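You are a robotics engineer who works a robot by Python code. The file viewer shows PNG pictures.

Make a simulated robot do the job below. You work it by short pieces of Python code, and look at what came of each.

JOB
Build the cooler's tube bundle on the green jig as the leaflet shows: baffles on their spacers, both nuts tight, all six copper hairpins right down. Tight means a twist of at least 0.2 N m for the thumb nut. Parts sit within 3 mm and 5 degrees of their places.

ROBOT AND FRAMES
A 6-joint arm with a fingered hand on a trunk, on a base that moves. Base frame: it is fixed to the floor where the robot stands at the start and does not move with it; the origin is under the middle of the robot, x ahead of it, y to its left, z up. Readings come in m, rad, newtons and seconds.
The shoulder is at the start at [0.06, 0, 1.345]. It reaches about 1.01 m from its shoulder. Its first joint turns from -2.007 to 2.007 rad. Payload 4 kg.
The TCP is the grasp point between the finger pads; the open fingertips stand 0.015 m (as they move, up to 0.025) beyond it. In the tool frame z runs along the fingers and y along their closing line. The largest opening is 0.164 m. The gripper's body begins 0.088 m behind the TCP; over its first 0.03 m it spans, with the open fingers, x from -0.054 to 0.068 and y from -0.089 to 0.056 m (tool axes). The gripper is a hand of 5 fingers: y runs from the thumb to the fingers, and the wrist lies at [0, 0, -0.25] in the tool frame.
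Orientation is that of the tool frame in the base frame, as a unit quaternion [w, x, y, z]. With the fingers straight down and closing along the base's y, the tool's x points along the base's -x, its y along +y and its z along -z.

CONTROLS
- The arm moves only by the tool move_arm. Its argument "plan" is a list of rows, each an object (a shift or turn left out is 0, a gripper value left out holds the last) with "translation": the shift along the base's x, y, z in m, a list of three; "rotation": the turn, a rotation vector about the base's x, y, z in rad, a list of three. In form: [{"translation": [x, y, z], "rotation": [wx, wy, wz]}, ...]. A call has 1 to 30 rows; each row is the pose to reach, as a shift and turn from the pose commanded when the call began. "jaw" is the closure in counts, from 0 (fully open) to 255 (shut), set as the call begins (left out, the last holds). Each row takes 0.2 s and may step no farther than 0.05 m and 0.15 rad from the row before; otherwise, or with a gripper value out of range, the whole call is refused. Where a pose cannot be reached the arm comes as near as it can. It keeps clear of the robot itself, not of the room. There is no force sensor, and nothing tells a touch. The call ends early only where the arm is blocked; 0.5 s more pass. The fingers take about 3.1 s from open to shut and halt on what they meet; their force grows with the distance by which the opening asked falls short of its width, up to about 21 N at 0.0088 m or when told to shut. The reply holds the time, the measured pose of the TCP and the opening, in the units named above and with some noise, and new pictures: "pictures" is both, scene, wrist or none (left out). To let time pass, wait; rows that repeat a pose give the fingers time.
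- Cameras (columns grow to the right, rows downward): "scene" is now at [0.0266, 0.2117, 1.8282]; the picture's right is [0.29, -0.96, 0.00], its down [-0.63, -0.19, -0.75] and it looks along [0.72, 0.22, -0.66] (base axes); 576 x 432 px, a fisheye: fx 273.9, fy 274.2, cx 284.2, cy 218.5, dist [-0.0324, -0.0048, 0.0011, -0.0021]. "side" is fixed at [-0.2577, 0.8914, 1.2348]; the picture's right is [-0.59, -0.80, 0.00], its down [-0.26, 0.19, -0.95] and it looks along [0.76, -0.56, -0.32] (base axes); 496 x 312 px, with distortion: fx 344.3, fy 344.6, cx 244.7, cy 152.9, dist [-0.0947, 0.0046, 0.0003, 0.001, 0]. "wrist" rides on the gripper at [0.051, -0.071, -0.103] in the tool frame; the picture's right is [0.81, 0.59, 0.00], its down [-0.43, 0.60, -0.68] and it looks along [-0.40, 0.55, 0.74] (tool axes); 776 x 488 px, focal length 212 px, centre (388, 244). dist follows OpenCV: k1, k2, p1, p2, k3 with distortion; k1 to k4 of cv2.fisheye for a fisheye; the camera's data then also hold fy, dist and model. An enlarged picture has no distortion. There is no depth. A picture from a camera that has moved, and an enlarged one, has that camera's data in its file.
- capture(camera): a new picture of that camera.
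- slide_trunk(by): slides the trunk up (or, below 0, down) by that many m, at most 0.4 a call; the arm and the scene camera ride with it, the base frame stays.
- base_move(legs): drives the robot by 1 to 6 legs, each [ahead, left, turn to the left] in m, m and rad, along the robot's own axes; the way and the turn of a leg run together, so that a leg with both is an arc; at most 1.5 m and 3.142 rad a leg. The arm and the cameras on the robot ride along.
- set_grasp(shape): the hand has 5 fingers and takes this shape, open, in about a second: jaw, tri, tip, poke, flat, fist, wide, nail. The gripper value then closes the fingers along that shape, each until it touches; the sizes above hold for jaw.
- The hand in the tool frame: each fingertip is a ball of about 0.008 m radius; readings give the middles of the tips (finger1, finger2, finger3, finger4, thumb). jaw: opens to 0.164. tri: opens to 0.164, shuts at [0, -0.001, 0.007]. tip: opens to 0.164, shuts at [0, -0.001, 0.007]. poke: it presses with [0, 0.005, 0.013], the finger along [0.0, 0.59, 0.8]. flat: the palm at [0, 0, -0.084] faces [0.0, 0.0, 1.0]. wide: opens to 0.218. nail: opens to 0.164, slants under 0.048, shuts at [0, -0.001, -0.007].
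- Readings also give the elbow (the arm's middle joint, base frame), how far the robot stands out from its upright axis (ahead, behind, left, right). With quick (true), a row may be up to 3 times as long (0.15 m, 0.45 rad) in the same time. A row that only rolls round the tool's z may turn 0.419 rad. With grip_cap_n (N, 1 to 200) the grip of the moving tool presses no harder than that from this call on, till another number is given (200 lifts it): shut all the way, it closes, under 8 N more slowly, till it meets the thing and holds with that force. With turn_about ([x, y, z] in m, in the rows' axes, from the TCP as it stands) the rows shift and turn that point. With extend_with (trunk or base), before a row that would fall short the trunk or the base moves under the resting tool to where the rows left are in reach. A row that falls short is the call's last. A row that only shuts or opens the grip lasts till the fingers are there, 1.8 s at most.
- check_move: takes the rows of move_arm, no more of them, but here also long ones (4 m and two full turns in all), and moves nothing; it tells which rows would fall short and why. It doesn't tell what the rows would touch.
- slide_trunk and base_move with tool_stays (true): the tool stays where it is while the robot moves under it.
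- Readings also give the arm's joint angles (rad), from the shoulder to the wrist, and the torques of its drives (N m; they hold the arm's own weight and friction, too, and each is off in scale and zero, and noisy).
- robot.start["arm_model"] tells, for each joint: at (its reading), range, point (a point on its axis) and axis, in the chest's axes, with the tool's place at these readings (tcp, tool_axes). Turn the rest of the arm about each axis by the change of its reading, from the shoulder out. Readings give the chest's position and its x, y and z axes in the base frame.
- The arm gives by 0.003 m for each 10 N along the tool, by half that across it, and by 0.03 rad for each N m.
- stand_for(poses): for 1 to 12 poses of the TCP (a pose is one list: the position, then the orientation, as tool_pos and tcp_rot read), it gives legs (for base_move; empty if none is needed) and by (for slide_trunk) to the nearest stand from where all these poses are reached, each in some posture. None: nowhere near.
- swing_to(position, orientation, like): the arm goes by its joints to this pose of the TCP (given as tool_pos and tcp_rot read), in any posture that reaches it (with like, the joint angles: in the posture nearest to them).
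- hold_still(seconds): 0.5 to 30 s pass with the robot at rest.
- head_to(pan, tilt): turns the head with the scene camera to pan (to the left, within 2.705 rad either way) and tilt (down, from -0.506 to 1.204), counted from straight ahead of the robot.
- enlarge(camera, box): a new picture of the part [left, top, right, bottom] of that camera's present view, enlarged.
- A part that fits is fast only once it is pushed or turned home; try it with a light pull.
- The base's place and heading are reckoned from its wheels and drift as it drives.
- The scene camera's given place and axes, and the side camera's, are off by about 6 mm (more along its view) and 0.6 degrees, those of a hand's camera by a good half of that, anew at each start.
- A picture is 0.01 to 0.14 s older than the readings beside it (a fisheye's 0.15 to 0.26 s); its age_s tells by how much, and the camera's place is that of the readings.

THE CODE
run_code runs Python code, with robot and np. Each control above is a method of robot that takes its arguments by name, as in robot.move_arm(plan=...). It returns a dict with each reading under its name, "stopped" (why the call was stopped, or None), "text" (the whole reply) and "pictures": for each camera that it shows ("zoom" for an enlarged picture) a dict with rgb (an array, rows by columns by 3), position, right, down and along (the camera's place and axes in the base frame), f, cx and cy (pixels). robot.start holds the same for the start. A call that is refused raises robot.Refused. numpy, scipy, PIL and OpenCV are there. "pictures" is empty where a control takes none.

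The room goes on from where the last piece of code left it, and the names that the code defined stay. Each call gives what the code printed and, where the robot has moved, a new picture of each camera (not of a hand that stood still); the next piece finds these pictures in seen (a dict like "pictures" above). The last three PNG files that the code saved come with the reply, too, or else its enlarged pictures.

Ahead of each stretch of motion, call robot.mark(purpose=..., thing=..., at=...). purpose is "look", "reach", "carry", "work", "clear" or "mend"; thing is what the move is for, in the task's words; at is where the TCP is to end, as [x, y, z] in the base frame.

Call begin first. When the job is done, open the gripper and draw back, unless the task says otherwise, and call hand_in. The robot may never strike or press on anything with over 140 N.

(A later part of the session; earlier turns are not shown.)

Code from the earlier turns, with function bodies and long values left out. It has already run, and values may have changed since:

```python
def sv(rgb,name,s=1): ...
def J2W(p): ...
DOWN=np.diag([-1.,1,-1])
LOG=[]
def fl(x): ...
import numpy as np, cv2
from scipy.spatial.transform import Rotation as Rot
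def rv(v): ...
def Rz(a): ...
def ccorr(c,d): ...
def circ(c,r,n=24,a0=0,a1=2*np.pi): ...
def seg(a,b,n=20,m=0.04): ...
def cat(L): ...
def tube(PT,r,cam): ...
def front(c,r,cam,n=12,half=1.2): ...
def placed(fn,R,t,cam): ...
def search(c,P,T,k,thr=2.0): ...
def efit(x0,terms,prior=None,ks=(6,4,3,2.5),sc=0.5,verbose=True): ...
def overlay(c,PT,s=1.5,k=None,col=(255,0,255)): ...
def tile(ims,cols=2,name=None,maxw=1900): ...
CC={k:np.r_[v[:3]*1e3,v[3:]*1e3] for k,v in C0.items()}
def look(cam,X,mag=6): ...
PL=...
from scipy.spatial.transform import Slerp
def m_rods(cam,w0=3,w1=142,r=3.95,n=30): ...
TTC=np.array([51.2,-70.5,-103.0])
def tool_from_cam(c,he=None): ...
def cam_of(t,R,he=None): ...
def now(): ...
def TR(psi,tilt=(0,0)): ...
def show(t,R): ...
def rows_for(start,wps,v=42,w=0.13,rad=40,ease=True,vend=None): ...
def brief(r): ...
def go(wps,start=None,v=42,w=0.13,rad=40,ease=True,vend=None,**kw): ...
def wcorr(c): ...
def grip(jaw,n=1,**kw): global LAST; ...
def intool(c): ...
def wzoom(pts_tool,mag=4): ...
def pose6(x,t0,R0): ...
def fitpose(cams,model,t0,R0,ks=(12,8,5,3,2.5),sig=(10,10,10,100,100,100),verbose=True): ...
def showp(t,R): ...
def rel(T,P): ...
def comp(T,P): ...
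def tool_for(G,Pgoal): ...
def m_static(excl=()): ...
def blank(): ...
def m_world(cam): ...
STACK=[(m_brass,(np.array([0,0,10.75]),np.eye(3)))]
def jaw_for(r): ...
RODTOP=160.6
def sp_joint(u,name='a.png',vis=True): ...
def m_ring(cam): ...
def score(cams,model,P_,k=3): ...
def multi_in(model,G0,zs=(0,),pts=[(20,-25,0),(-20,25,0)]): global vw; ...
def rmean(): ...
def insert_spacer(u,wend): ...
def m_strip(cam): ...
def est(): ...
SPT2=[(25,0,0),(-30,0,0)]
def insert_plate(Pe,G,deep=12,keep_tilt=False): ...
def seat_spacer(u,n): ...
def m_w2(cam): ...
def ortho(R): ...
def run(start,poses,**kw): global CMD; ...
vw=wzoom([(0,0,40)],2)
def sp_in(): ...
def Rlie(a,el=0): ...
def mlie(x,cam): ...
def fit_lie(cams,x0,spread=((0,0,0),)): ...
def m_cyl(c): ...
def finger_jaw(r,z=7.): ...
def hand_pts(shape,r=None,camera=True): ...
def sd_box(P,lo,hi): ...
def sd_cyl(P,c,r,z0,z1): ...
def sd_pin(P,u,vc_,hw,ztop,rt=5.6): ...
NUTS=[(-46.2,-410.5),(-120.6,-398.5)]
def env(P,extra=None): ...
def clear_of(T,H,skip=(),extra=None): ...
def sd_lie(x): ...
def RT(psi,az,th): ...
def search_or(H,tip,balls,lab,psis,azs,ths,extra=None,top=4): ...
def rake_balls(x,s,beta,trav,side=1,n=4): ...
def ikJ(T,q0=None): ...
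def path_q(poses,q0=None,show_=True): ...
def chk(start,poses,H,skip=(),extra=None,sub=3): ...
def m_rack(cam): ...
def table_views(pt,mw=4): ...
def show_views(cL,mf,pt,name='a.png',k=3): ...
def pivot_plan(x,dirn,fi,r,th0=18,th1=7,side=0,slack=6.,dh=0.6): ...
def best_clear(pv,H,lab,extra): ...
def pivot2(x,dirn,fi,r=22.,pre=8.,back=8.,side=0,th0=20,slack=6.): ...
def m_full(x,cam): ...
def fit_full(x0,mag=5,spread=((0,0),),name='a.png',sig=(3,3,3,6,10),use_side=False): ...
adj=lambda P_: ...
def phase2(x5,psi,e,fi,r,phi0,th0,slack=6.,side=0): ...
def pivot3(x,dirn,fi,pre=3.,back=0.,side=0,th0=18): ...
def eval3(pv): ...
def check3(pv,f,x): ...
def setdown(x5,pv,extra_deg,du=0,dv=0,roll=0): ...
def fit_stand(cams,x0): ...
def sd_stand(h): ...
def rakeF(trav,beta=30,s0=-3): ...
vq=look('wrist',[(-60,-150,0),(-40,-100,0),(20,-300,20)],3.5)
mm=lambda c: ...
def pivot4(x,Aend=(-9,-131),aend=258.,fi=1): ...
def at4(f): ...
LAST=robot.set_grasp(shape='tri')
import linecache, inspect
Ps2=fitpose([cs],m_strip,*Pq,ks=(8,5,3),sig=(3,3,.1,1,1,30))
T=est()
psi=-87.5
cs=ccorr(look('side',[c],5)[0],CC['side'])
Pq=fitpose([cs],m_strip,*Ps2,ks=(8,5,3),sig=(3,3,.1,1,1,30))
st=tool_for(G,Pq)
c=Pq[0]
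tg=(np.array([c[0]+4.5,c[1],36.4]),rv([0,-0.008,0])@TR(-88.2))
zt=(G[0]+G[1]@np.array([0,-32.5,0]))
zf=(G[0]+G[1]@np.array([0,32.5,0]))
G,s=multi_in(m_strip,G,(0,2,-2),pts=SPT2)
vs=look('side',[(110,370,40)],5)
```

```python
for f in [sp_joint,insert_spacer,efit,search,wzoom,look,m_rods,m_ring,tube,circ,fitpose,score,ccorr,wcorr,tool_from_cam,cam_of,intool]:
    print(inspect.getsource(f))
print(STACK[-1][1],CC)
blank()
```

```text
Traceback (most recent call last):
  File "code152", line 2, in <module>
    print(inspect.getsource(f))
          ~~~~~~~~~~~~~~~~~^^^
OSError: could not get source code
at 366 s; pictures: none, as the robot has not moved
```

```python
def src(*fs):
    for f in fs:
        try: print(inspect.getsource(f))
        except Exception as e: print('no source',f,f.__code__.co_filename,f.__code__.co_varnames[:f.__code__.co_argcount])
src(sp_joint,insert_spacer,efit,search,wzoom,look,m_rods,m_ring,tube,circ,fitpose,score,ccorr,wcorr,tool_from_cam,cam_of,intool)
print(STACK[-1][1],CC)
blank()
```

```text
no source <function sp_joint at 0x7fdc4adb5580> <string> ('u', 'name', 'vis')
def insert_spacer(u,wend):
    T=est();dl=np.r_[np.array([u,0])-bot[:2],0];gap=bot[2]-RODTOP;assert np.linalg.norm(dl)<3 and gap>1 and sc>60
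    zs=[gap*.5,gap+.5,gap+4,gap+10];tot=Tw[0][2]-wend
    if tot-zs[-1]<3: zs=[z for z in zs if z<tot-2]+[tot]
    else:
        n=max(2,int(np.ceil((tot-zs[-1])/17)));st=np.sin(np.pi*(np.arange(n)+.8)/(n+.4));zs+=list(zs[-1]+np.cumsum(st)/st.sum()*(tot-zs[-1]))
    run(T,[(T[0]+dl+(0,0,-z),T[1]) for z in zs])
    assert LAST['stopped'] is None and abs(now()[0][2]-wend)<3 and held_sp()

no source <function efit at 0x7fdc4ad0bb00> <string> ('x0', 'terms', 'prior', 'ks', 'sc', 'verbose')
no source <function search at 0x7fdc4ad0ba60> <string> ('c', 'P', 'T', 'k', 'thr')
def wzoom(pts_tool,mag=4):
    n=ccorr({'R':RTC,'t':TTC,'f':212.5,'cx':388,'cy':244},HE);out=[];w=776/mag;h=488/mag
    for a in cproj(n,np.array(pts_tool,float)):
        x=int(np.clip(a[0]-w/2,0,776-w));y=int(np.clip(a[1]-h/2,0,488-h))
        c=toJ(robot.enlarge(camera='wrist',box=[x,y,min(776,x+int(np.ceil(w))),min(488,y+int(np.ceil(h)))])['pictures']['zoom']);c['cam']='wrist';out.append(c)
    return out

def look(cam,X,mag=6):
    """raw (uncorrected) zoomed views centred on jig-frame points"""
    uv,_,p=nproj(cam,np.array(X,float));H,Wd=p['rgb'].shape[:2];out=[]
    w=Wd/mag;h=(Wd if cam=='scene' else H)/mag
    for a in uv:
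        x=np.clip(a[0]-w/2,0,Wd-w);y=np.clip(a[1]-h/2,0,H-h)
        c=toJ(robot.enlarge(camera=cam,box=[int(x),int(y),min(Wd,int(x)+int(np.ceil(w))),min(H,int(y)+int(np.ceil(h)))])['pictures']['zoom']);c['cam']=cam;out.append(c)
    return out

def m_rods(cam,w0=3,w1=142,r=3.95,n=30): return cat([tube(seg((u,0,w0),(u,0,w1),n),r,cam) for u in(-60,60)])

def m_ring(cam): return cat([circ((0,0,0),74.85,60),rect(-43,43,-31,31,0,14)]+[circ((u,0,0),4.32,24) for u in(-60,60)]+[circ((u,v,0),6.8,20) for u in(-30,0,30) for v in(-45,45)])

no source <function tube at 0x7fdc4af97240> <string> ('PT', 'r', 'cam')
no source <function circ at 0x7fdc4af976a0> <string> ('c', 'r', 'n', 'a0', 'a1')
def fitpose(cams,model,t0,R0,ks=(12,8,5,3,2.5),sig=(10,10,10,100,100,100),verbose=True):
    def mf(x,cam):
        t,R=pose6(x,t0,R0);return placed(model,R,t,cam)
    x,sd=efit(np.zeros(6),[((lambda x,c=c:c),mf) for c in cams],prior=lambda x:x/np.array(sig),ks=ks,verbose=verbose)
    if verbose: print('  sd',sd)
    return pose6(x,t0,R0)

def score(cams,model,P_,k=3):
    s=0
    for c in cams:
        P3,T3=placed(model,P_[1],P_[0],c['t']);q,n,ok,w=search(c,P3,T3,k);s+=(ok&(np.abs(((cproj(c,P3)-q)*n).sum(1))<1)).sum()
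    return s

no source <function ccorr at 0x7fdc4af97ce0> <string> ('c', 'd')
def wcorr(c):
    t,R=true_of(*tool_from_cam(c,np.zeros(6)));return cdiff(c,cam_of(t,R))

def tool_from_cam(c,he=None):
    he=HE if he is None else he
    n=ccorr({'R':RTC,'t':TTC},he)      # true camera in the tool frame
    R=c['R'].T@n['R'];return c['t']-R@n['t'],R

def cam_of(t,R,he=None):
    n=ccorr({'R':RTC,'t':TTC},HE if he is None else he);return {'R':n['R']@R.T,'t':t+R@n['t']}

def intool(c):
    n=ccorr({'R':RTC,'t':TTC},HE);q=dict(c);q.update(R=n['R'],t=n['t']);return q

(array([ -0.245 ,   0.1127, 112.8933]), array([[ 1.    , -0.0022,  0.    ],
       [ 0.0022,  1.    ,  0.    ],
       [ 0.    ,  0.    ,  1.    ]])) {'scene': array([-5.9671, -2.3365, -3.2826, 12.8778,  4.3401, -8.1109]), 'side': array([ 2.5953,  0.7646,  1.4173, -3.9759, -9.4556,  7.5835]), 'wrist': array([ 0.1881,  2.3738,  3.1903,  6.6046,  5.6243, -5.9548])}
at 366 s; pictures: z.png
```

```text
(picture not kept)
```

```python
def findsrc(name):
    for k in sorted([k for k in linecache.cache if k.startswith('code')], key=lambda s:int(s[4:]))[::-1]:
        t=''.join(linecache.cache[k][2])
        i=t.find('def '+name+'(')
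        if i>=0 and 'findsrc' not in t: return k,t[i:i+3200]
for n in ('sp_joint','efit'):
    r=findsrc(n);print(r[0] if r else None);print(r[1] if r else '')
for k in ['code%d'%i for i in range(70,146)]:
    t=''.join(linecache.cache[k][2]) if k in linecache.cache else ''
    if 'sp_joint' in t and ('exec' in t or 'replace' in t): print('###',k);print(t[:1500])
blank()
```

```text
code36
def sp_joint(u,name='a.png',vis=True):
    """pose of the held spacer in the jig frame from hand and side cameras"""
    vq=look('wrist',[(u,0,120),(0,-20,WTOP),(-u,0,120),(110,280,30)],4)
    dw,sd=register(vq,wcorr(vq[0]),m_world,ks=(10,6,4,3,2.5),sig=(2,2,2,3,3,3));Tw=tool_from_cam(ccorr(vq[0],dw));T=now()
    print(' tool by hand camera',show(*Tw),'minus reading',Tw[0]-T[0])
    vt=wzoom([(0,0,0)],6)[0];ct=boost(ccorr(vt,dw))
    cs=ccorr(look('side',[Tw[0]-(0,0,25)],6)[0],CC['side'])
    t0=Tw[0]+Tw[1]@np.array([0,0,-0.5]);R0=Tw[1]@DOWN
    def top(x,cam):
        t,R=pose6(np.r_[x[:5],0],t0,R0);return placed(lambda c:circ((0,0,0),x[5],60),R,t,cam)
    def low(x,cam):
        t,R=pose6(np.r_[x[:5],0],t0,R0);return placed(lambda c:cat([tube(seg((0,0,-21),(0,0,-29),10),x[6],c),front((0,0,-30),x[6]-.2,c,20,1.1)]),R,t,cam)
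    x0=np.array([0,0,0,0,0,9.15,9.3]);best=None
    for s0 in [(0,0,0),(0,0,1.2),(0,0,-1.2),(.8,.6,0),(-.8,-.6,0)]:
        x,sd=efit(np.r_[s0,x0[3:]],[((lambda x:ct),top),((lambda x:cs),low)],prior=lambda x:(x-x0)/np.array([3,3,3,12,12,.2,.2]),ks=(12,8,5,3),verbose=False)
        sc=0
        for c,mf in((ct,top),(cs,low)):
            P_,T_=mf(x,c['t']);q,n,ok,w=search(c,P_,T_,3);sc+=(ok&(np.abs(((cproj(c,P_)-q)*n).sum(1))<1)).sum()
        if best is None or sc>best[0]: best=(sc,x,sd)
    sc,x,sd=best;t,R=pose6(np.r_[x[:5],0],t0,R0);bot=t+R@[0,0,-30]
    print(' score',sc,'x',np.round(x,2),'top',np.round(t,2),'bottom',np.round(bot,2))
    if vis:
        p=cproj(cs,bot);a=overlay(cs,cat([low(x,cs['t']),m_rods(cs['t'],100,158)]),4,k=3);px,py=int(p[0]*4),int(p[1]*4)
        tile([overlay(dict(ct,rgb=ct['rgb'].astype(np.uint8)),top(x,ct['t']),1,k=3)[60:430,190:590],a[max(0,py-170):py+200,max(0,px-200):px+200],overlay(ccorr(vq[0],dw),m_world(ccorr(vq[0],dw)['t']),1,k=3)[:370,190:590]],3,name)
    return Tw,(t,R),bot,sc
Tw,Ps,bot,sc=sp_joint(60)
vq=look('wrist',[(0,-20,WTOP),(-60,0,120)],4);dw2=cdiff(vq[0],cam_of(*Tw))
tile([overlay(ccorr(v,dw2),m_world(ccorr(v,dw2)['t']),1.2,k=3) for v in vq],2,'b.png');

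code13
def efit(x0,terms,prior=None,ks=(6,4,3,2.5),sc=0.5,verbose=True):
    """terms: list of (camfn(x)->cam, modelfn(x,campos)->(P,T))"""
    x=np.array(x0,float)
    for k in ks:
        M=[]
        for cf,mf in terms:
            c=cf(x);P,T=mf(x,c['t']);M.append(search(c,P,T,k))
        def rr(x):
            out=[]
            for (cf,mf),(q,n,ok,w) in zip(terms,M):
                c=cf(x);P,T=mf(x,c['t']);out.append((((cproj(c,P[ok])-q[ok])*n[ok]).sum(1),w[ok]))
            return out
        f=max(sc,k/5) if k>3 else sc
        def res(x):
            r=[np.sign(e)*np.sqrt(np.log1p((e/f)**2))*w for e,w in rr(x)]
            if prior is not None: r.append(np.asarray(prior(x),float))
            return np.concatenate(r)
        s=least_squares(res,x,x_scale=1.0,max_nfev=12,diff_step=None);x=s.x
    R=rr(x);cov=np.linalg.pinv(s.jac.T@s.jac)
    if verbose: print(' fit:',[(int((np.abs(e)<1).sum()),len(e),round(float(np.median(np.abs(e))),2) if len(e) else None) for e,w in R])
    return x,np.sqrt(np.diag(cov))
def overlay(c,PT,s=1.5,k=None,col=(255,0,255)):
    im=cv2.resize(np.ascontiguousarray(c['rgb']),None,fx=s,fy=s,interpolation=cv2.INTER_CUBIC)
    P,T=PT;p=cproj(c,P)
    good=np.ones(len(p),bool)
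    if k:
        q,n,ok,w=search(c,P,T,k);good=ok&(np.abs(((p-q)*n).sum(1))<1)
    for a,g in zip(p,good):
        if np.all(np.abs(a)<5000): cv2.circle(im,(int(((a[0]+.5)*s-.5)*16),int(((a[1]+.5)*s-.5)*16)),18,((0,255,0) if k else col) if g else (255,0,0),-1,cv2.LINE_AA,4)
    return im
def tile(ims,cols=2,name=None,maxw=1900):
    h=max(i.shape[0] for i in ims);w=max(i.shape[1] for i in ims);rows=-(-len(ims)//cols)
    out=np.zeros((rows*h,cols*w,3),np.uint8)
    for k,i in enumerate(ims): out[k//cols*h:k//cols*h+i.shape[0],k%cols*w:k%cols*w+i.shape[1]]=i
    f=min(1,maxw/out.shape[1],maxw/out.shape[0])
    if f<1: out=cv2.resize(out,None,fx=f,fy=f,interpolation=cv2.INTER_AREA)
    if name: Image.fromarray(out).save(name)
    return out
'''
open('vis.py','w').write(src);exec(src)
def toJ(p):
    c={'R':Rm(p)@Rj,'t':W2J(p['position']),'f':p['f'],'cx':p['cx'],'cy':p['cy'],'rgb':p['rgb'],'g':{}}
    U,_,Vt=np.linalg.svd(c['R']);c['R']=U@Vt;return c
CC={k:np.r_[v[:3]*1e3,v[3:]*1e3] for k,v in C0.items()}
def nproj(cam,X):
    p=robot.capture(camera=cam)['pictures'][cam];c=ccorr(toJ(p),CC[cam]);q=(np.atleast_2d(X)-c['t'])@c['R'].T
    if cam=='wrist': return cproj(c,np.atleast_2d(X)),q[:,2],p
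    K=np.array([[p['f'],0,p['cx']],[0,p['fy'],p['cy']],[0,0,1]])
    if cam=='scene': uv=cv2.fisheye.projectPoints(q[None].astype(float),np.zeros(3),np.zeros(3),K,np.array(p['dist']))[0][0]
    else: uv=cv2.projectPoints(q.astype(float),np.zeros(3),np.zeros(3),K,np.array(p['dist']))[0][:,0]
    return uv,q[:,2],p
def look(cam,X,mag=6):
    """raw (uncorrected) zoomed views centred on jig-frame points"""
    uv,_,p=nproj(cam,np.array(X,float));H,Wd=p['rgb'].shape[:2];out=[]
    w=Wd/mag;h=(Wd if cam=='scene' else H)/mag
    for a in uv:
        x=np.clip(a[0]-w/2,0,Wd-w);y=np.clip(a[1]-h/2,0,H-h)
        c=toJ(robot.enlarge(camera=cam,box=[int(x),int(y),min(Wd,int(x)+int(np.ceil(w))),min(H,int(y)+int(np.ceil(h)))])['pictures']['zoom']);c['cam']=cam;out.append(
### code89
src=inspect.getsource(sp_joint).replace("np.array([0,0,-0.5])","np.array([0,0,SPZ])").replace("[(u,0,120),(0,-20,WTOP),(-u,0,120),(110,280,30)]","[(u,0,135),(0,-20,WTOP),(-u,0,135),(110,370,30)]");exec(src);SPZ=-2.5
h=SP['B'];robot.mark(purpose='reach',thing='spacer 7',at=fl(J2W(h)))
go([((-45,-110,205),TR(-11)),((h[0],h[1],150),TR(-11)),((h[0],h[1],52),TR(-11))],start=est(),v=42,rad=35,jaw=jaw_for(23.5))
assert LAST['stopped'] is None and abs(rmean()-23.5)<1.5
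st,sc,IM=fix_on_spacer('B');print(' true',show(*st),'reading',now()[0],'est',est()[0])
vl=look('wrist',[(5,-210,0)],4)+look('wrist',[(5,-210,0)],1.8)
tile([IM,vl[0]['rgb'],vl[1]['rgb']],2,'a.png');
at 366 s; pictures: z.png
```

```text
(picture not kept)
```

```python
def m_top(cam): return cat([m_rods(cam,146,158,n=10),placed(STACK[-1][0],STACK[-1][1][1],STACK[-1][1][0],cam)])
def plate_joint(G,T0):
    global vw,vq,cs
    vw=wzoom([np.array(p)+(0,0,G[0][2]) for p in SPT2],3);vq=look('wrist',[(-25,-50,112),(30,-50,112)],3.5)
    cs=ccorr(look('side',[(0,0,152)],5.5)[0],CC['side'])
    g=fitpose([intool(c) for c in vw],m_strip,*G,ks=(16,10,5,3),verbose=False);s=score([intool(c) for c in vw],m_strip,g)
    def Tp(x): return pose6(x[:6],*T0)
    def pl(x,cam): t,R=comp(Tp(x),g);return cat([placed(m_strip,R,t,cam),m_rods(cam,146,158,n=10)])
    terms=[((lambda x,c=c:dict(c,**cam_of(*Tp(x)))),lambda x,cam:m_top(cam)) for c in vq]
    xw,sdw=efit(np.zeros(6),terms,prior=lambda x:x/np.array([1.5,1.5,1.5,4,4,4]),ks=(10,6,4,3));Pw=comp(Tp(xw),g)
    x,sd=efit(xw,terms+[((lambda x:cs),pl)],prior=lambda x:x/np.array([1.5,1.5,1.5,4,4,4]),ks=(5,3));Pj=comp(Tp(x),g)
    print('in hand',s,np.round(g[0],2),np.round(Rot.from_matrix(g[1]@DOWN).as_rotvec()*1e3,1));print(' cmd ',showp(*comp(T0,g)));print(' hand',showp(*Pw),np.round(sdw,2));print(' both',showp(*Pj),np.round(sd,2))
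    return g,s,Tp(x),Pw,Pj
G0=G;robot.mark(purpose='carry',thing='second strip baffle onto the rods',at=fl(J2W((0,0,146.75+G[0][2]))))
T=est();tg=tool_for(G,((0,0,169.5),Rz(0)));sl=Slerp([0,1],Rot.from_matrix([T[1],tg[1]]));hi=190
go([(T[0]+(0,0,25),T[1]),((T[0][0]*.9,T[0][1]*.8,hi-20),sl(.45).as_matrix()),((T[0][0]*.4,T[0][1]*.4,hi+2),sl(.9).as_matrix()),((tg[0][0],tg[0][1],hi),tg[1]),tg],start=T,v=24,w=0.12,rad=12,vend=[.6,.3,.15])
print(np.round(np.array(LAST['fingertips'])*1e3,1).tolist());assert LAST['stopped'] is None and LAST['fingertips'][4][1]<-0.038
G,s,Tw,Pw,Pj=plate_joint(G,est())
def vis():
    tile([overlay(intool(vw[0]),placed(m_strip,G[1],G[0],TTC),1,k=3),overlay(cs,cat([placed(m_strip,Pj[1],Pj[0],cs['t']),m_rods(cs['t'],146,158,n=10)]),1.55,k=2.5)]+[overlay(dict(c,**cam_of(*Tw)),m_top(cam_of(*Tw)['t']),1,k=3) for c in vq],2,'a.png')
ok=s>250 and np.linalg.norm(Pw[0][:2]-Pj[0][:2])<1.0 and np.linalg.norm(Pj[0][:2])<3 and Pj[0][2]>166
if ok:
    insert_plate(Pj,G,deep=6,keep_tilt=True);vis()
    G1=G;G,s=multi_in(m_strip,G,(0,-2,2),pts=SPT2)
    if s>250 and G[0][2]>G1[0][2]-0.8 and Rot.from_matrix(G[1]@G1[1].T).magnitude()<0.03:
        T=est();dz=(Pj[0][2]-(Pj[0][2]-4-RODTOP+6))-(G[0][2]-G1[0][2])-147.6
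        run(T,[(T[0]-(0,0,dz*a),T[1]) for a in (.35,.8,1)])
        print('lowered',dz);G,s=multi_in(m_strip,G,(0,-2,2),pts=SPT2)
else: vis()
vs=look('side',[(0,0,140)],5);sv(vs[0]['rgb'],'b.png',1.8)
```

```text
t 372.4 stopped None open 0.0679 q [0.079, 0.312, 0.0, 2.269, 0.009, 0.559, -1.646] tau [-0.29, -16.72, 1.46, -6.56, -0.18, -0.02, -0.08] chest z 1.2335
  now [  0.91   4.96 173.8 ] yaw -0.45 tilt(mrad) [3.3 0. ]
  aim [ -0.07   5.41 173.47] yaw -0.40 tilt(mrad) [ 6.1 -1.2] | now-cmd [-0.15 -0.57  0.03] [-3.8 -3.8 -0.9]
[[88.6, -28.1, 5.0], [25.2, 31.5, 7.2], [-24.3, 30.0, 5.6], [-89.5, -29.2, 4.9], [-0.5, -43.5, 5.3]]
 fit: [(75, 81, 0.09), (68, 71, 0.1)]
 fit: [(75, 81, 0.11), (68, 69, 0.09), (179, 190, 0.17)]
in hand 366 [-0.54 -7.34  4.88] [ 11.9 -15.6   3.7]
 cmd  [  1.78  -2.87 169.09] yaw(mrad) -10.8 tilt(mrad) [ -6.  -16.7]
 hand [  1.85  -2.1  169.08] yaw(mrad) -11.3 tilt(mrad) [ -7.1 -16.1] [0.1  0.17 0.16 2.79 1.8  0.5 ]
 both [  1.89  -1.95 168.87] yaw(mrad) -11.7 tilt(mrad) [ -9.5 -16.2] [0.04 0.05 0.03 0.84 0.53 0.48]
t 373.9 stopped None open 0.0679 q [0.075, 0.335, 0.0, 2.276, 0.009, 0.529, -1.651] tau [-0.58, -16.14, 1.68, -6.07, -0.23, 0.23, -0.01] chest z 1.2335
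  now [ -0.89   6.7  163.  ] yaw 0.00 tilt(mrad) [ 3.2 -0.1]
  aim [ -0.57   7.33 163.5 ] yaw 0.21 tilt(mrad) [ 2.6 -0.7] | now-cmd [ 0.02 -0.78 -0.51] [-3.9 -4.  -4.6]
   in hand score 331 [-0.61 -7.31  4.87] rot [ 11.3 -15.6   2.1] world [ -0.05  -0.88 158.84] yaw(mrad) 2.5 tilt(mrad) [ -5.2 -16.8]
t 374.9 stopped None open 0.0679 q [0.075, 0.363, 0.0, 2.274, 0.009, 0.504, -1.653] tau [-1.05, -16.15, 1.63, -6.24, -0.24, -0.04, -0.03] chest z 1.2335
  now [ -1.03   7.31 153.52] yaw -0.01 tilt(mrad) [3.  1.3]
  aim [ -0.69   6.39 152.73] yaw 0.26 tilt(mrad) [ 6.1 -1.1] | now-cmd [-0.11 -0.17  1.03] [-4.1 -2.6 -4.8]
lowered 11.015715676273288
   in hand score 332 [-0.55 -7.3   4.87] rot [ 10.7 -12.2   2.3] world [ -0.1   -0.88 147.82] yaw(mrad) 2.2 tilt(mrad) [ -4.5 -13.3]
at 375 s; pictures: scene, wrist, side, a.png, b.png
```

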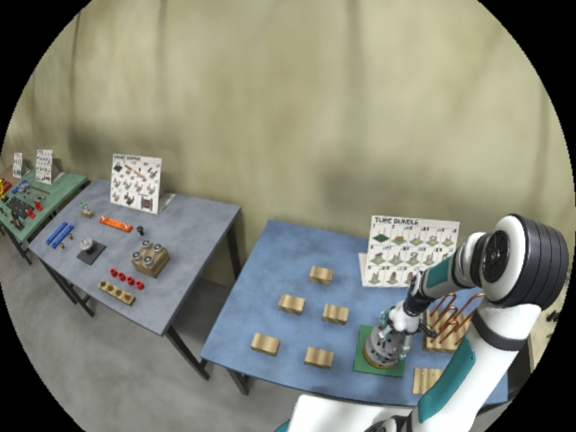

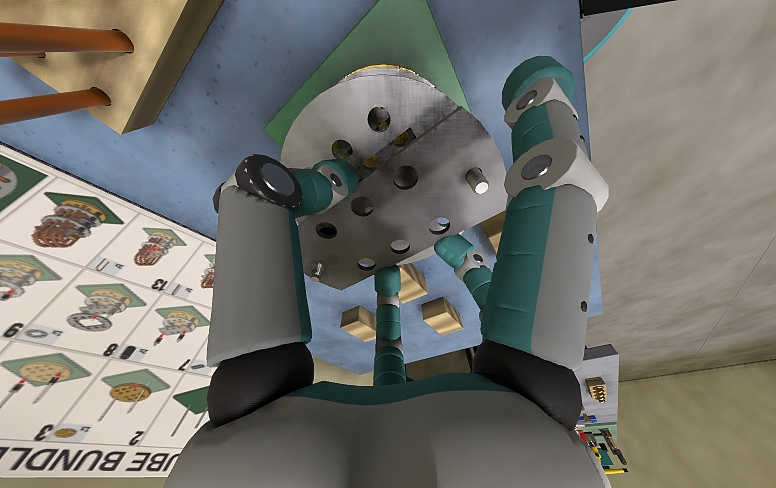

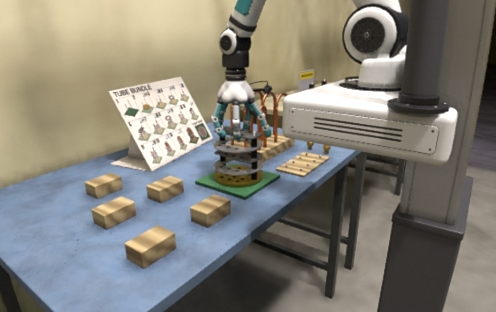

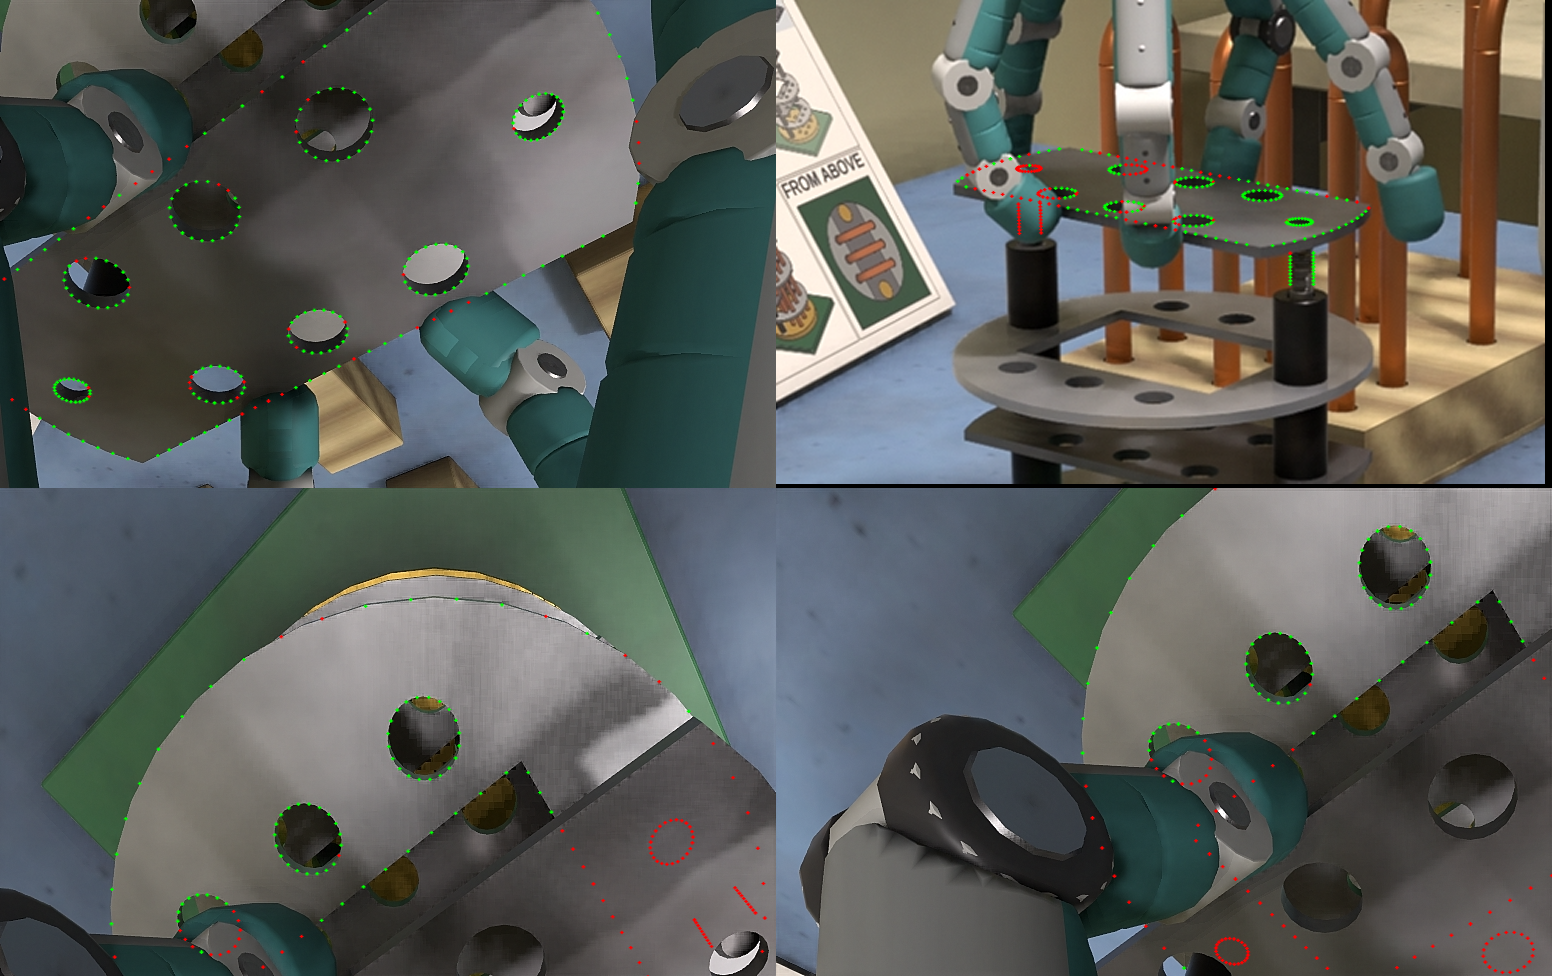

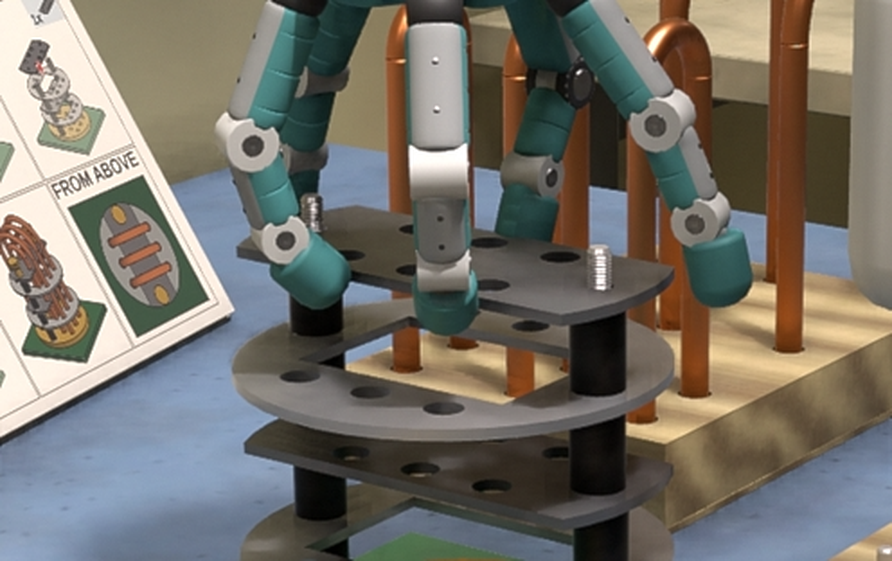

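```python
print(NUTS)
vc=look('scene',[(-83,-404,5)],8);vs=look('side',[(-83,-404,5)],8)
a=robot.enlarge(camera='wrist',box=[0,160,240,311])['pictures']['zoom']['rgb'][::-1,::-1]
b=robot.enlarge(camera='side',box=[140,110,215,157])['pictures']['zoom']['rgb']
tile([vc[0]['rgb'],cv2.resize(vs[0]['rgb'],None,fx=1.55,fy=1.55),a,cv2.resize(b,None,fx=1.55,fy=1.55)],2,'a.png');
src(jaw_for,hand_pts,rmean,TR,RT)
```

```text
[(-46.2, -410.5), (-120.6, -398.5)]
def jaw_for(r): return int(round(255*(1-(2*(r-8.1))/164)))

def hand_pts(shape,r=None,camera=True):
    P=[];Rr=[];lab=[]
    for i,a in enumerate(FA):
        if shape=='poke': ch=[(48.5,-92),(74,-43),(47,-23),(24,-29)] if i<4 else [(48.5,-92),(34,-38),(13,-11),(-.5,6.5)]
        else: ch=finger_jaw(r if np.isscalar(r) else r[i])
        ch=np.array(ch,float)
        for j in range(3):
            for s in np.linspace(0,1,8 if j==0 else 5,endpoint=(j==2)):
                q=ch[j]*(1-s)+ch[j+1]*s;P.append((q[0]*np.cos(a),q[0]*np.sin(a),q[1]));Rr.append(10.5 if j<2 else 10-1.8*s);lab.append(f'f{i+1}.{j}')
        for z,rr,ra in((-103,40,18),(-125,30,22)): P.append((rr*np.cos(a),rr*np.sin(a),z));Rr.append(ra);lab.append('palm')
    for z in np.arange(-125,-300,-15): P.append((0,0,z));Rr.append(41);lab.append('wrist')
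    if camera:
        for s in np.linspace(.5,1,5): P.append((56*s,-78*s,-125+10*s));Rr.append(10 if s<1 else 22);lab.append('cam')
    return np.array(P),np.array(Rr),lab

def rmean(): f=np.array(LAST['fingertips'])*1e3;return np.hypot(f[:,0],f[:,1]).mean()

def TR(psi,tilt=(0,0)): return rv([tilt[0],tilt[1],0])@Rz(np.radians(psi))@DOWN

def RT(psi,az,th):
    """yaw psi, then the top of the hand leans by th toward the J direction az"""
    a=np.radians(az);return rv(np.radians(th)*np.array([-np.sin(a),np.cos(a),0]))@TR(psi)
at 375 s; pictures: a.png
```

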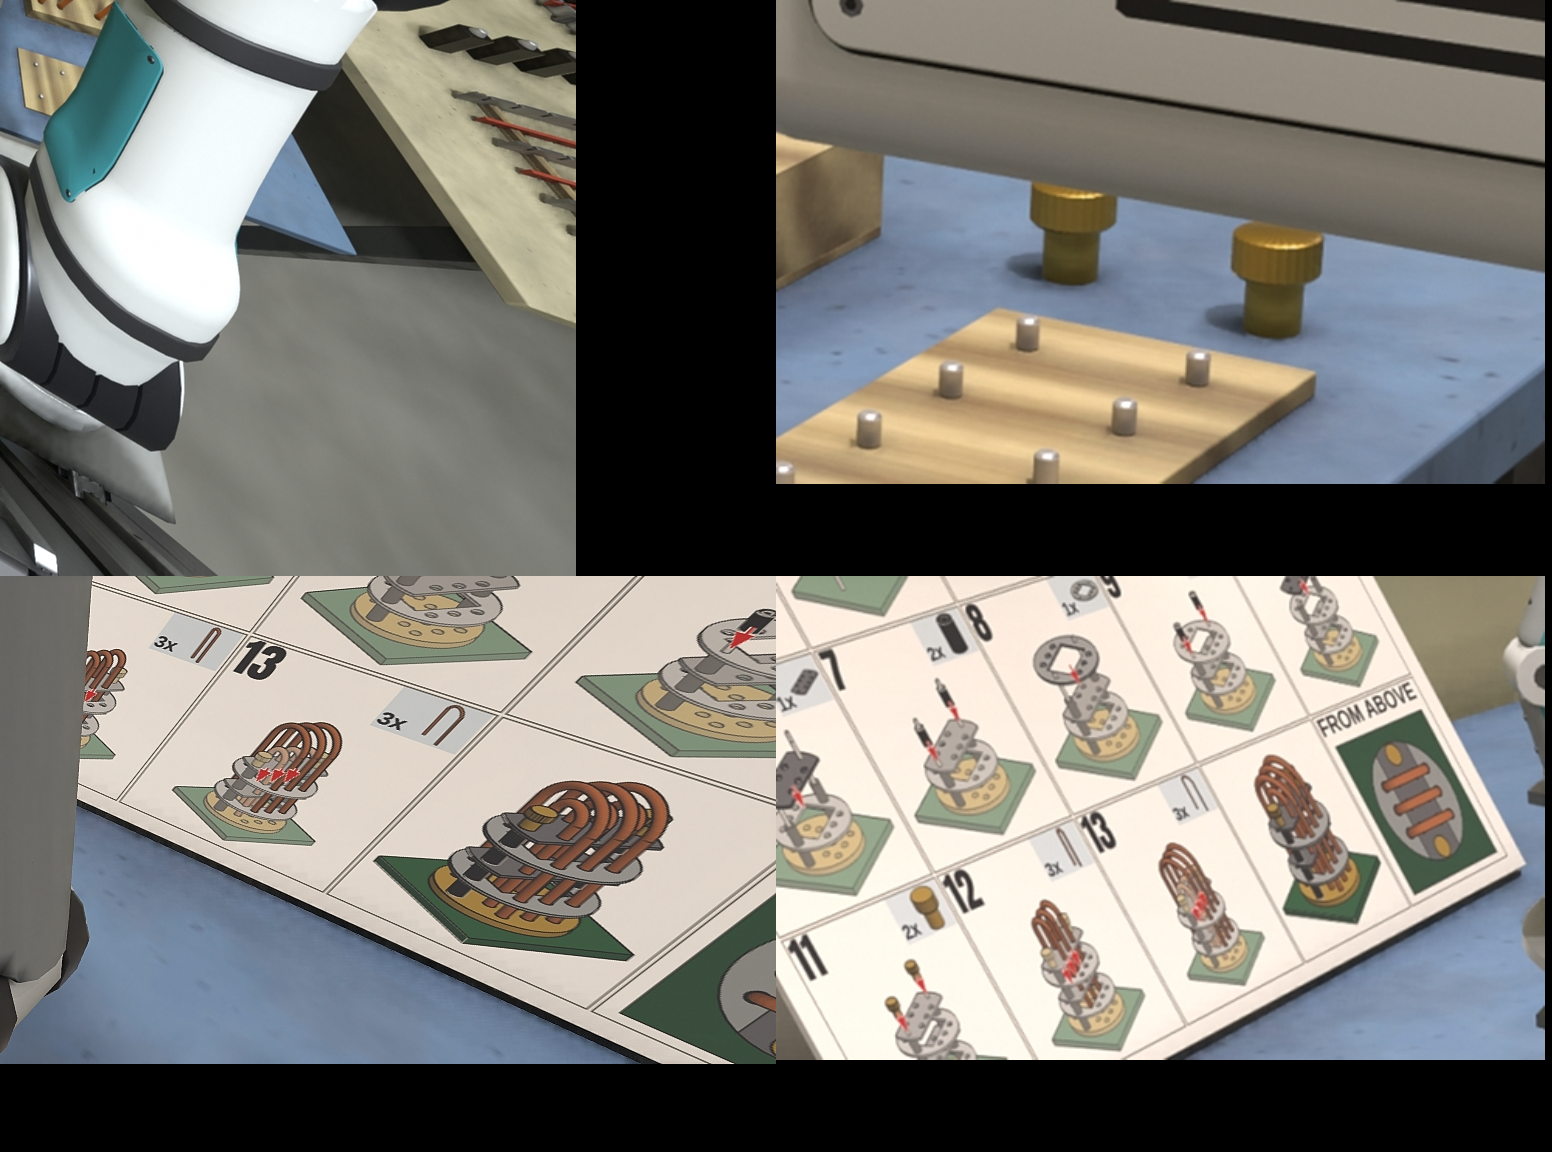

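```python
robot.mark(purpose='clear',thing='second strip baffle',at=fl(J2W((0,5,200))))
LAST=robot.set_grasp(shape='jaw');LOG.append(LAST);brief(LAST)
WTOP=146.75
vs=look('side',[(0,0,140)],5.5);cs=ccorr(vs[0],CC['side']);Pq=fitpose([cs],m_strip,np.array([0,0,WTOP]),np.eye(3),ks=(5,3),sig=(.3,.3,3,10,10,10));print(showp(*Pq))
vq=look('wrist',[(-25,-30,WTOP),(25,-10,WTOP)],3)
def modt(x,cam): return cat([m_rods(cam,148,159,n=10),placed(STACK[-1][0],STACK[-1][1][1],STACK[-1][1][0],cam),placed(m_strip,Rz(x[8]*1e-3),np.array([x[6],x[7],WTOP+x[9]]),cam)])
T0=est();x,sd=efit(np.zeros(10),[((lambda x,c=c:dict(c,**cam_of(*pose6(x[:6],*T0)))),modt) for c in vq],prior=lambda x:x/np.array([1.5,1.5,1.5,4,4,4,.3,.3,4,.3]),ks=(10,6,4,3));print(np.round(x,2),np.round(sd,2))
Tw=pose6(x[:6],*T0);print(show(*Tw),now()[0])
tile([overlay(dict(c,**cam_of(*Tw)),modt(x,cam_of(*Tw)['t']),1,k=3) for c in vq]+[overlay(cs,placed(m_strip,Pq[1],Pq[0],cs['t']),1.55,k=2.5)],2,'a.png')
XS=x
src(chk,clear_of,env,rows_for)
nA=NUTS[0];wp=[((0,5,205),TR(0)),((-60,-150,200),TR(0)),((nA[0]-5,nA[1],130),TR(0)),((nA[0],nA[1],48),TR(0))]
rows=rows_for(est(),wp,42,0.13,35,True,None);print(len(rows))
print(chk(est(),rows[4:],hand_pts('jaw',60)));print(chk(rows[8],rows[9:],hand_pts('jaw',28)))
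```

```text
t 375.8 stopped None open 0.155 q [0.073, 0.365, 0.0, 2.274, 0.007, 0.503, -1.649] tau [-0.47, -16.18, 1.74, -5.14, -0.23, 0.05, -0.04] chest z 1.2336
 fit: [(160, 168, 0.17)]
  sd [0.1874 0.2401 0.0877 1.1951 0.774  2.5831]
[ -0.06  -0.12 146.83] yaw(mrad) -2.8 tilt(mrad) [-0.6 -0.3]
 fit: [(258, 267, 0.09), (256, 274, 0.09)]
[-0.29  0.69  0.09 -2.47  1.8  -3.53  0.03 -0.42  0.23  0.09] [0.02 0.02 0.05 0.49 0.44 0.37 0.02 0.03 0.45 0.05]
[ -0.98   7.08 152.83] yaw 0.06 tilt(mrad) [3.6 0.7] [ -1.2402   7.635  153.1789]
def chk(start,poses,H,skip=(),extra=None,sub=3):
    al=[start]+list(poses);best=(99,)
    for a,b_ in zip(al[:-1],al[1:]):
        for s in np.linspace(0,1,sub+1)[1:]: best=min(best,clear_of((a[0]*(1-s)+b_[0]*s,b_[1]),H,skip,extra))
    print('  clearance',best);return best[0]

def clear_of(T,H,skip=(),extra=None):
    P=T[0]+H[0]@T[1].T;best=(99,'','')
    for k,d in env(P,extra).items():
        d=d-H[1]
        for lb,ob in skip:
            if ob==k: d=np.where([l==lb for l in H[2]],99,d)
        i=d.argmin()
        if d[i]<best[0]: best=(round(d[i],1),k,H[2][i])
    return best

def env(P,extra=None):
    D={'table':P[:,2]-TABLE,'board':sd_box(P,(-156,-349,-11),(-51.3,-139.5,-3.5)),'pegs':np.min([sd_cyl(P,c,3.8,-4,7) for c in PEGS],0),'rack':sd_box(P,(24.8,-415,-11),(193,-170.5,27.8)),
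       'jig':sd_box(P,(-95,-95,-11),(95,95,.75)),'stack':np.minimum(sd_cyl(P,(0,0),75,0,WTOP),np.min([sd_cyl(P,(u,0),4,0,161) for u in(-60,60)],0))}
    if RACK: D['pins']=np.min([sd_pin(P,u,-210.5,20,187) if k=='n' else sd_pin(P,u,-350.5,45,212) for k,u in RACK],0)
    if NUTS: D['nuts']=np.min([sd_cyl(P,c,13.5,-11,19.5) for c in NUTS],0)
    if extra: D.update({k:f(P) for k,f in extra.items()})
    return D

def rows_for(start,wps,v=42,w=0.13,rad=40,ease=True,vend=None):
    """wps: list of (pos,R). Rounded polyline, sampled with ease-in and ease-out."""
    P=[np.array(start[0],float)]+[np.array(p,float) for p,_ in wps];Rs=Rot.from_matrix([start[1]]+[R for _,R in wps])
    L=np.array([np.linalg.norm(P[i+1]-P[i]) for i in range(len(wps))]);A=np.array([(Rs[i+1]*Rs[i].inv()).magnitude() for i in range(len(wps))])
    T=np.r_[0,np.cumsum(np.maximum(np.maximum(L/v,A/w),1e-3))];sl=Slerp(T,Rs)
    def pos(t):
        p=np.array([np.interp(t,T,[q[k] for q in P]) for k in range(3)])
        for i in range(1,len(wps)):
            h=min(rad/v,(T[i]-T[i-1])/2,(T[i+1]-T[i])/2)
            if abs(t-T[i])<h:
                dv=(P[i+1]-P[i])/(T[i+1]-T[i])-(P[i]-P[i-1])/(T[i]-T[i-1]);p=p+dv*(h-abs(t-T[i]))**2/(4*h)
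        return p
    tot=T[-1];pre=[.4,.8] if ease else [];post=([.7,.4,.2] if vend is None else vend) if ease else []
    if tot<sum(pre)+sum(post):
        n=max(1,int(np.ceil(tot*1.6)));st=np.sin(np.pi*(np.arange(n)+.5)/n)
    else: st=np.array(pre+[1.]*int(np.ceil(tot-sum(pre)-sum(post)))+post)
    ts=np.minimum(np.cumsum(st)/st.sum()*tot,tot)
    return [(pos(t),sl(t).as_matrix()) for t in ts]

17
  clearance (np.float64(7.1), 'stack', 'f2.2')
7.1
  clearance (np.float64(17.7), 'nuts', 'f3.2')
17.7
at 376 s; pictures: scene, wrist, side, a.png
```

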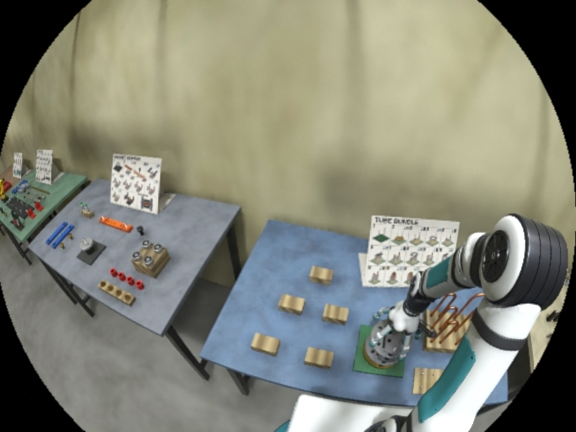

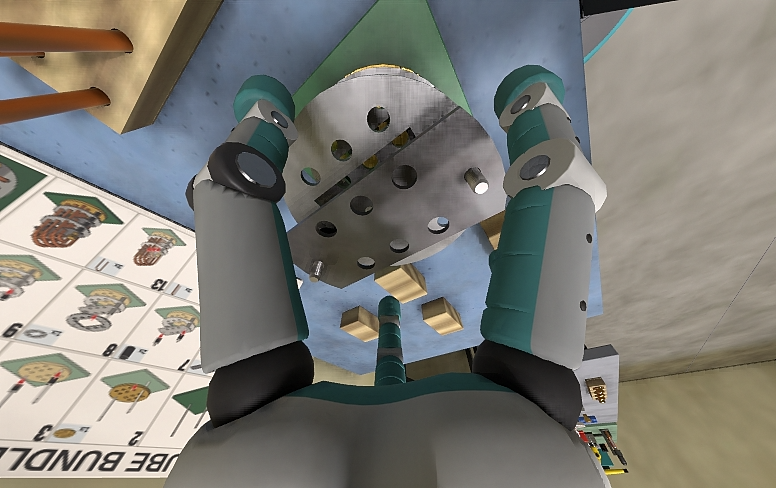

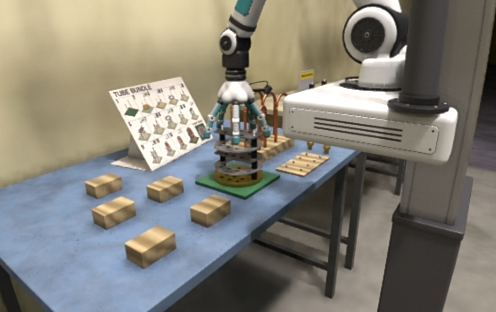

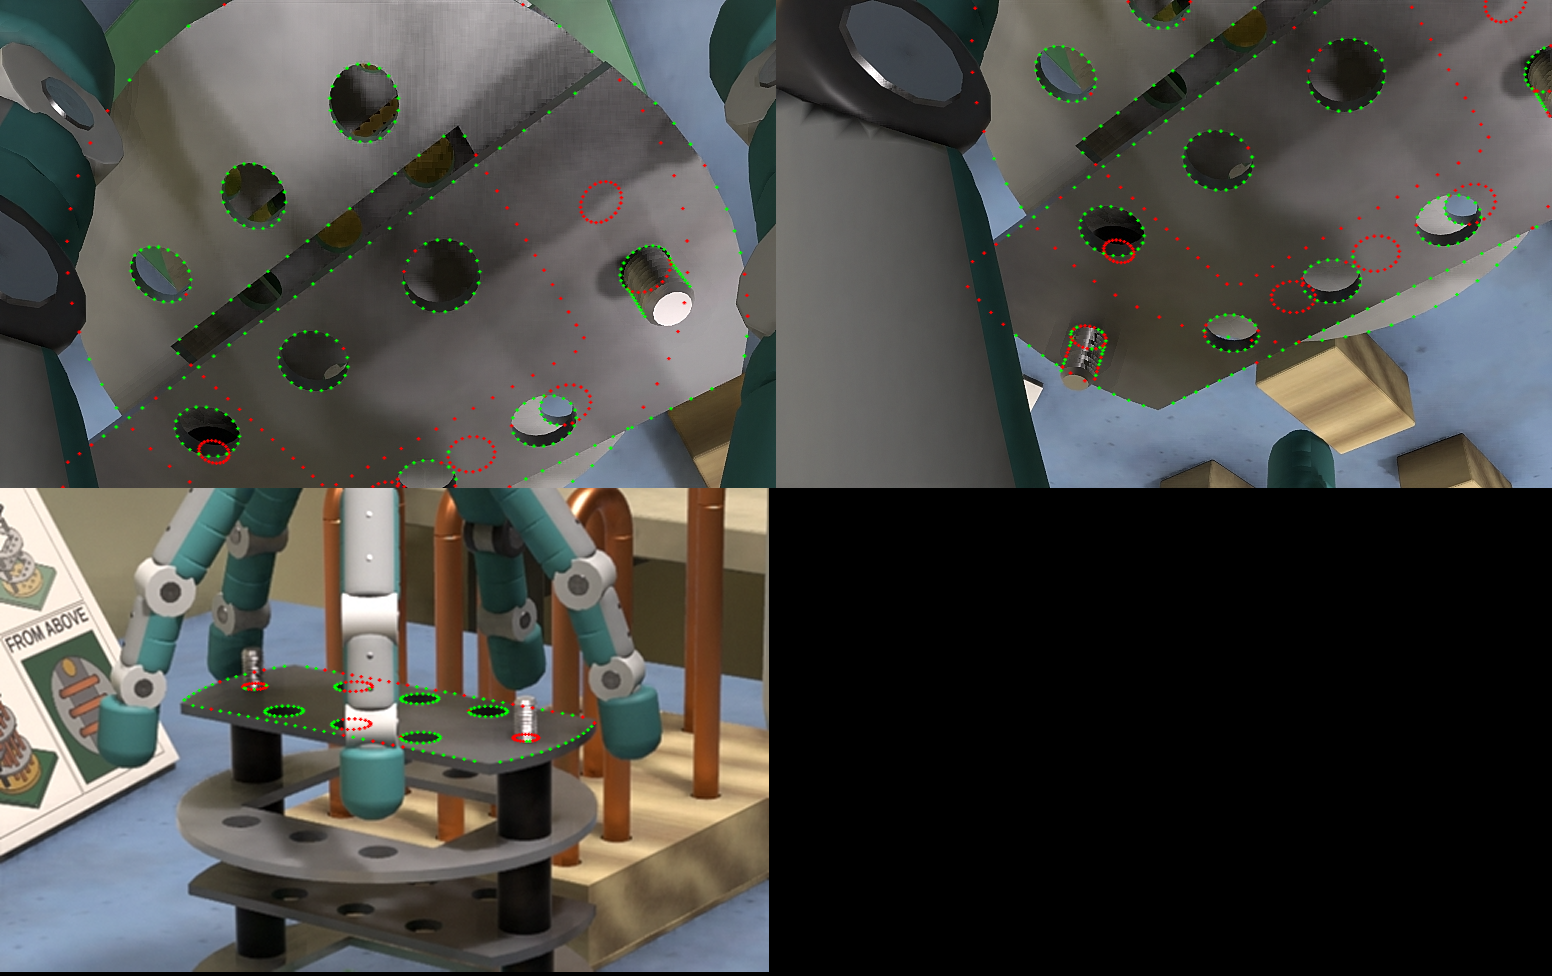

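```python
STACK.append((m_strip,(np.array([XS[6],XS[7],WTOP+XS[9]]),Rz(XS[8]*1e-3))))
robot.mark(purpose='reach',thing='first thumb nut',at=fl(J2W((nA[0],nA[1],17))))
go(wp,start=est(),v=42,rad=35,jaw=jaw_for(28));assert LAST['stopped'] is None;print(rmean())
NR,SR,NH=13.5,8.75,30.0
def m_nut(cam,NR=13.5,SR=8.75,NH=30.0):
    # origin: middle of the top face
    return cat([circ((0,0,0),NR-.3,40),tube(seg((0,0,-1.5),(0,0,-11),6),NR,cam),front((0,0,-12),NR-.1,cam,20,1.3),tube(seg((0,0,-19),(0,0,-NH+1),8),SR,cam),front((0,0,-NH),SR-.1,cam,16,1.2)])
vq=look('wrist',[(nA[0],nA[1],8)],6);vs=look('side',[(-83,-404,5)],8);cs=ccorr(vs[0],CC['side']);cw=dict(vq[0],**cam_of(*est()))
t0=np.array([*nA,18.7])
tile([overlay(cw,placed(m_nut,np.eye(3),t0,cw['t']),1.2),overlay(cs,placed(m_nut,np.eye(3),t0,cs['t']),1.8)],2,'a.png');
```

```text
t 380.5 stopped None open 0.0399 q [0.911, 0.904, 0.0, 1.634, 0.005, 0.606, -2.484] tau [-0.31, -24.55, 1.75, -6.35, -0.22, 0.08, -0.05] chest z 1.2338
  now [ -46.26 -409.09   48.66] yaw -0.01 tilt(mrad) [ 3.9 -0.2]
  aim [ -46.2 -410.5   48. ] yaw 0.00 tilt(mrad) [0. 0.] | now-cmd [0.16 0.33 0.9 ] [ 2.9 -5.2 -0.1]
27.478816932400616
at 381 s; pictures: scene, wrist, side, a.png
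```

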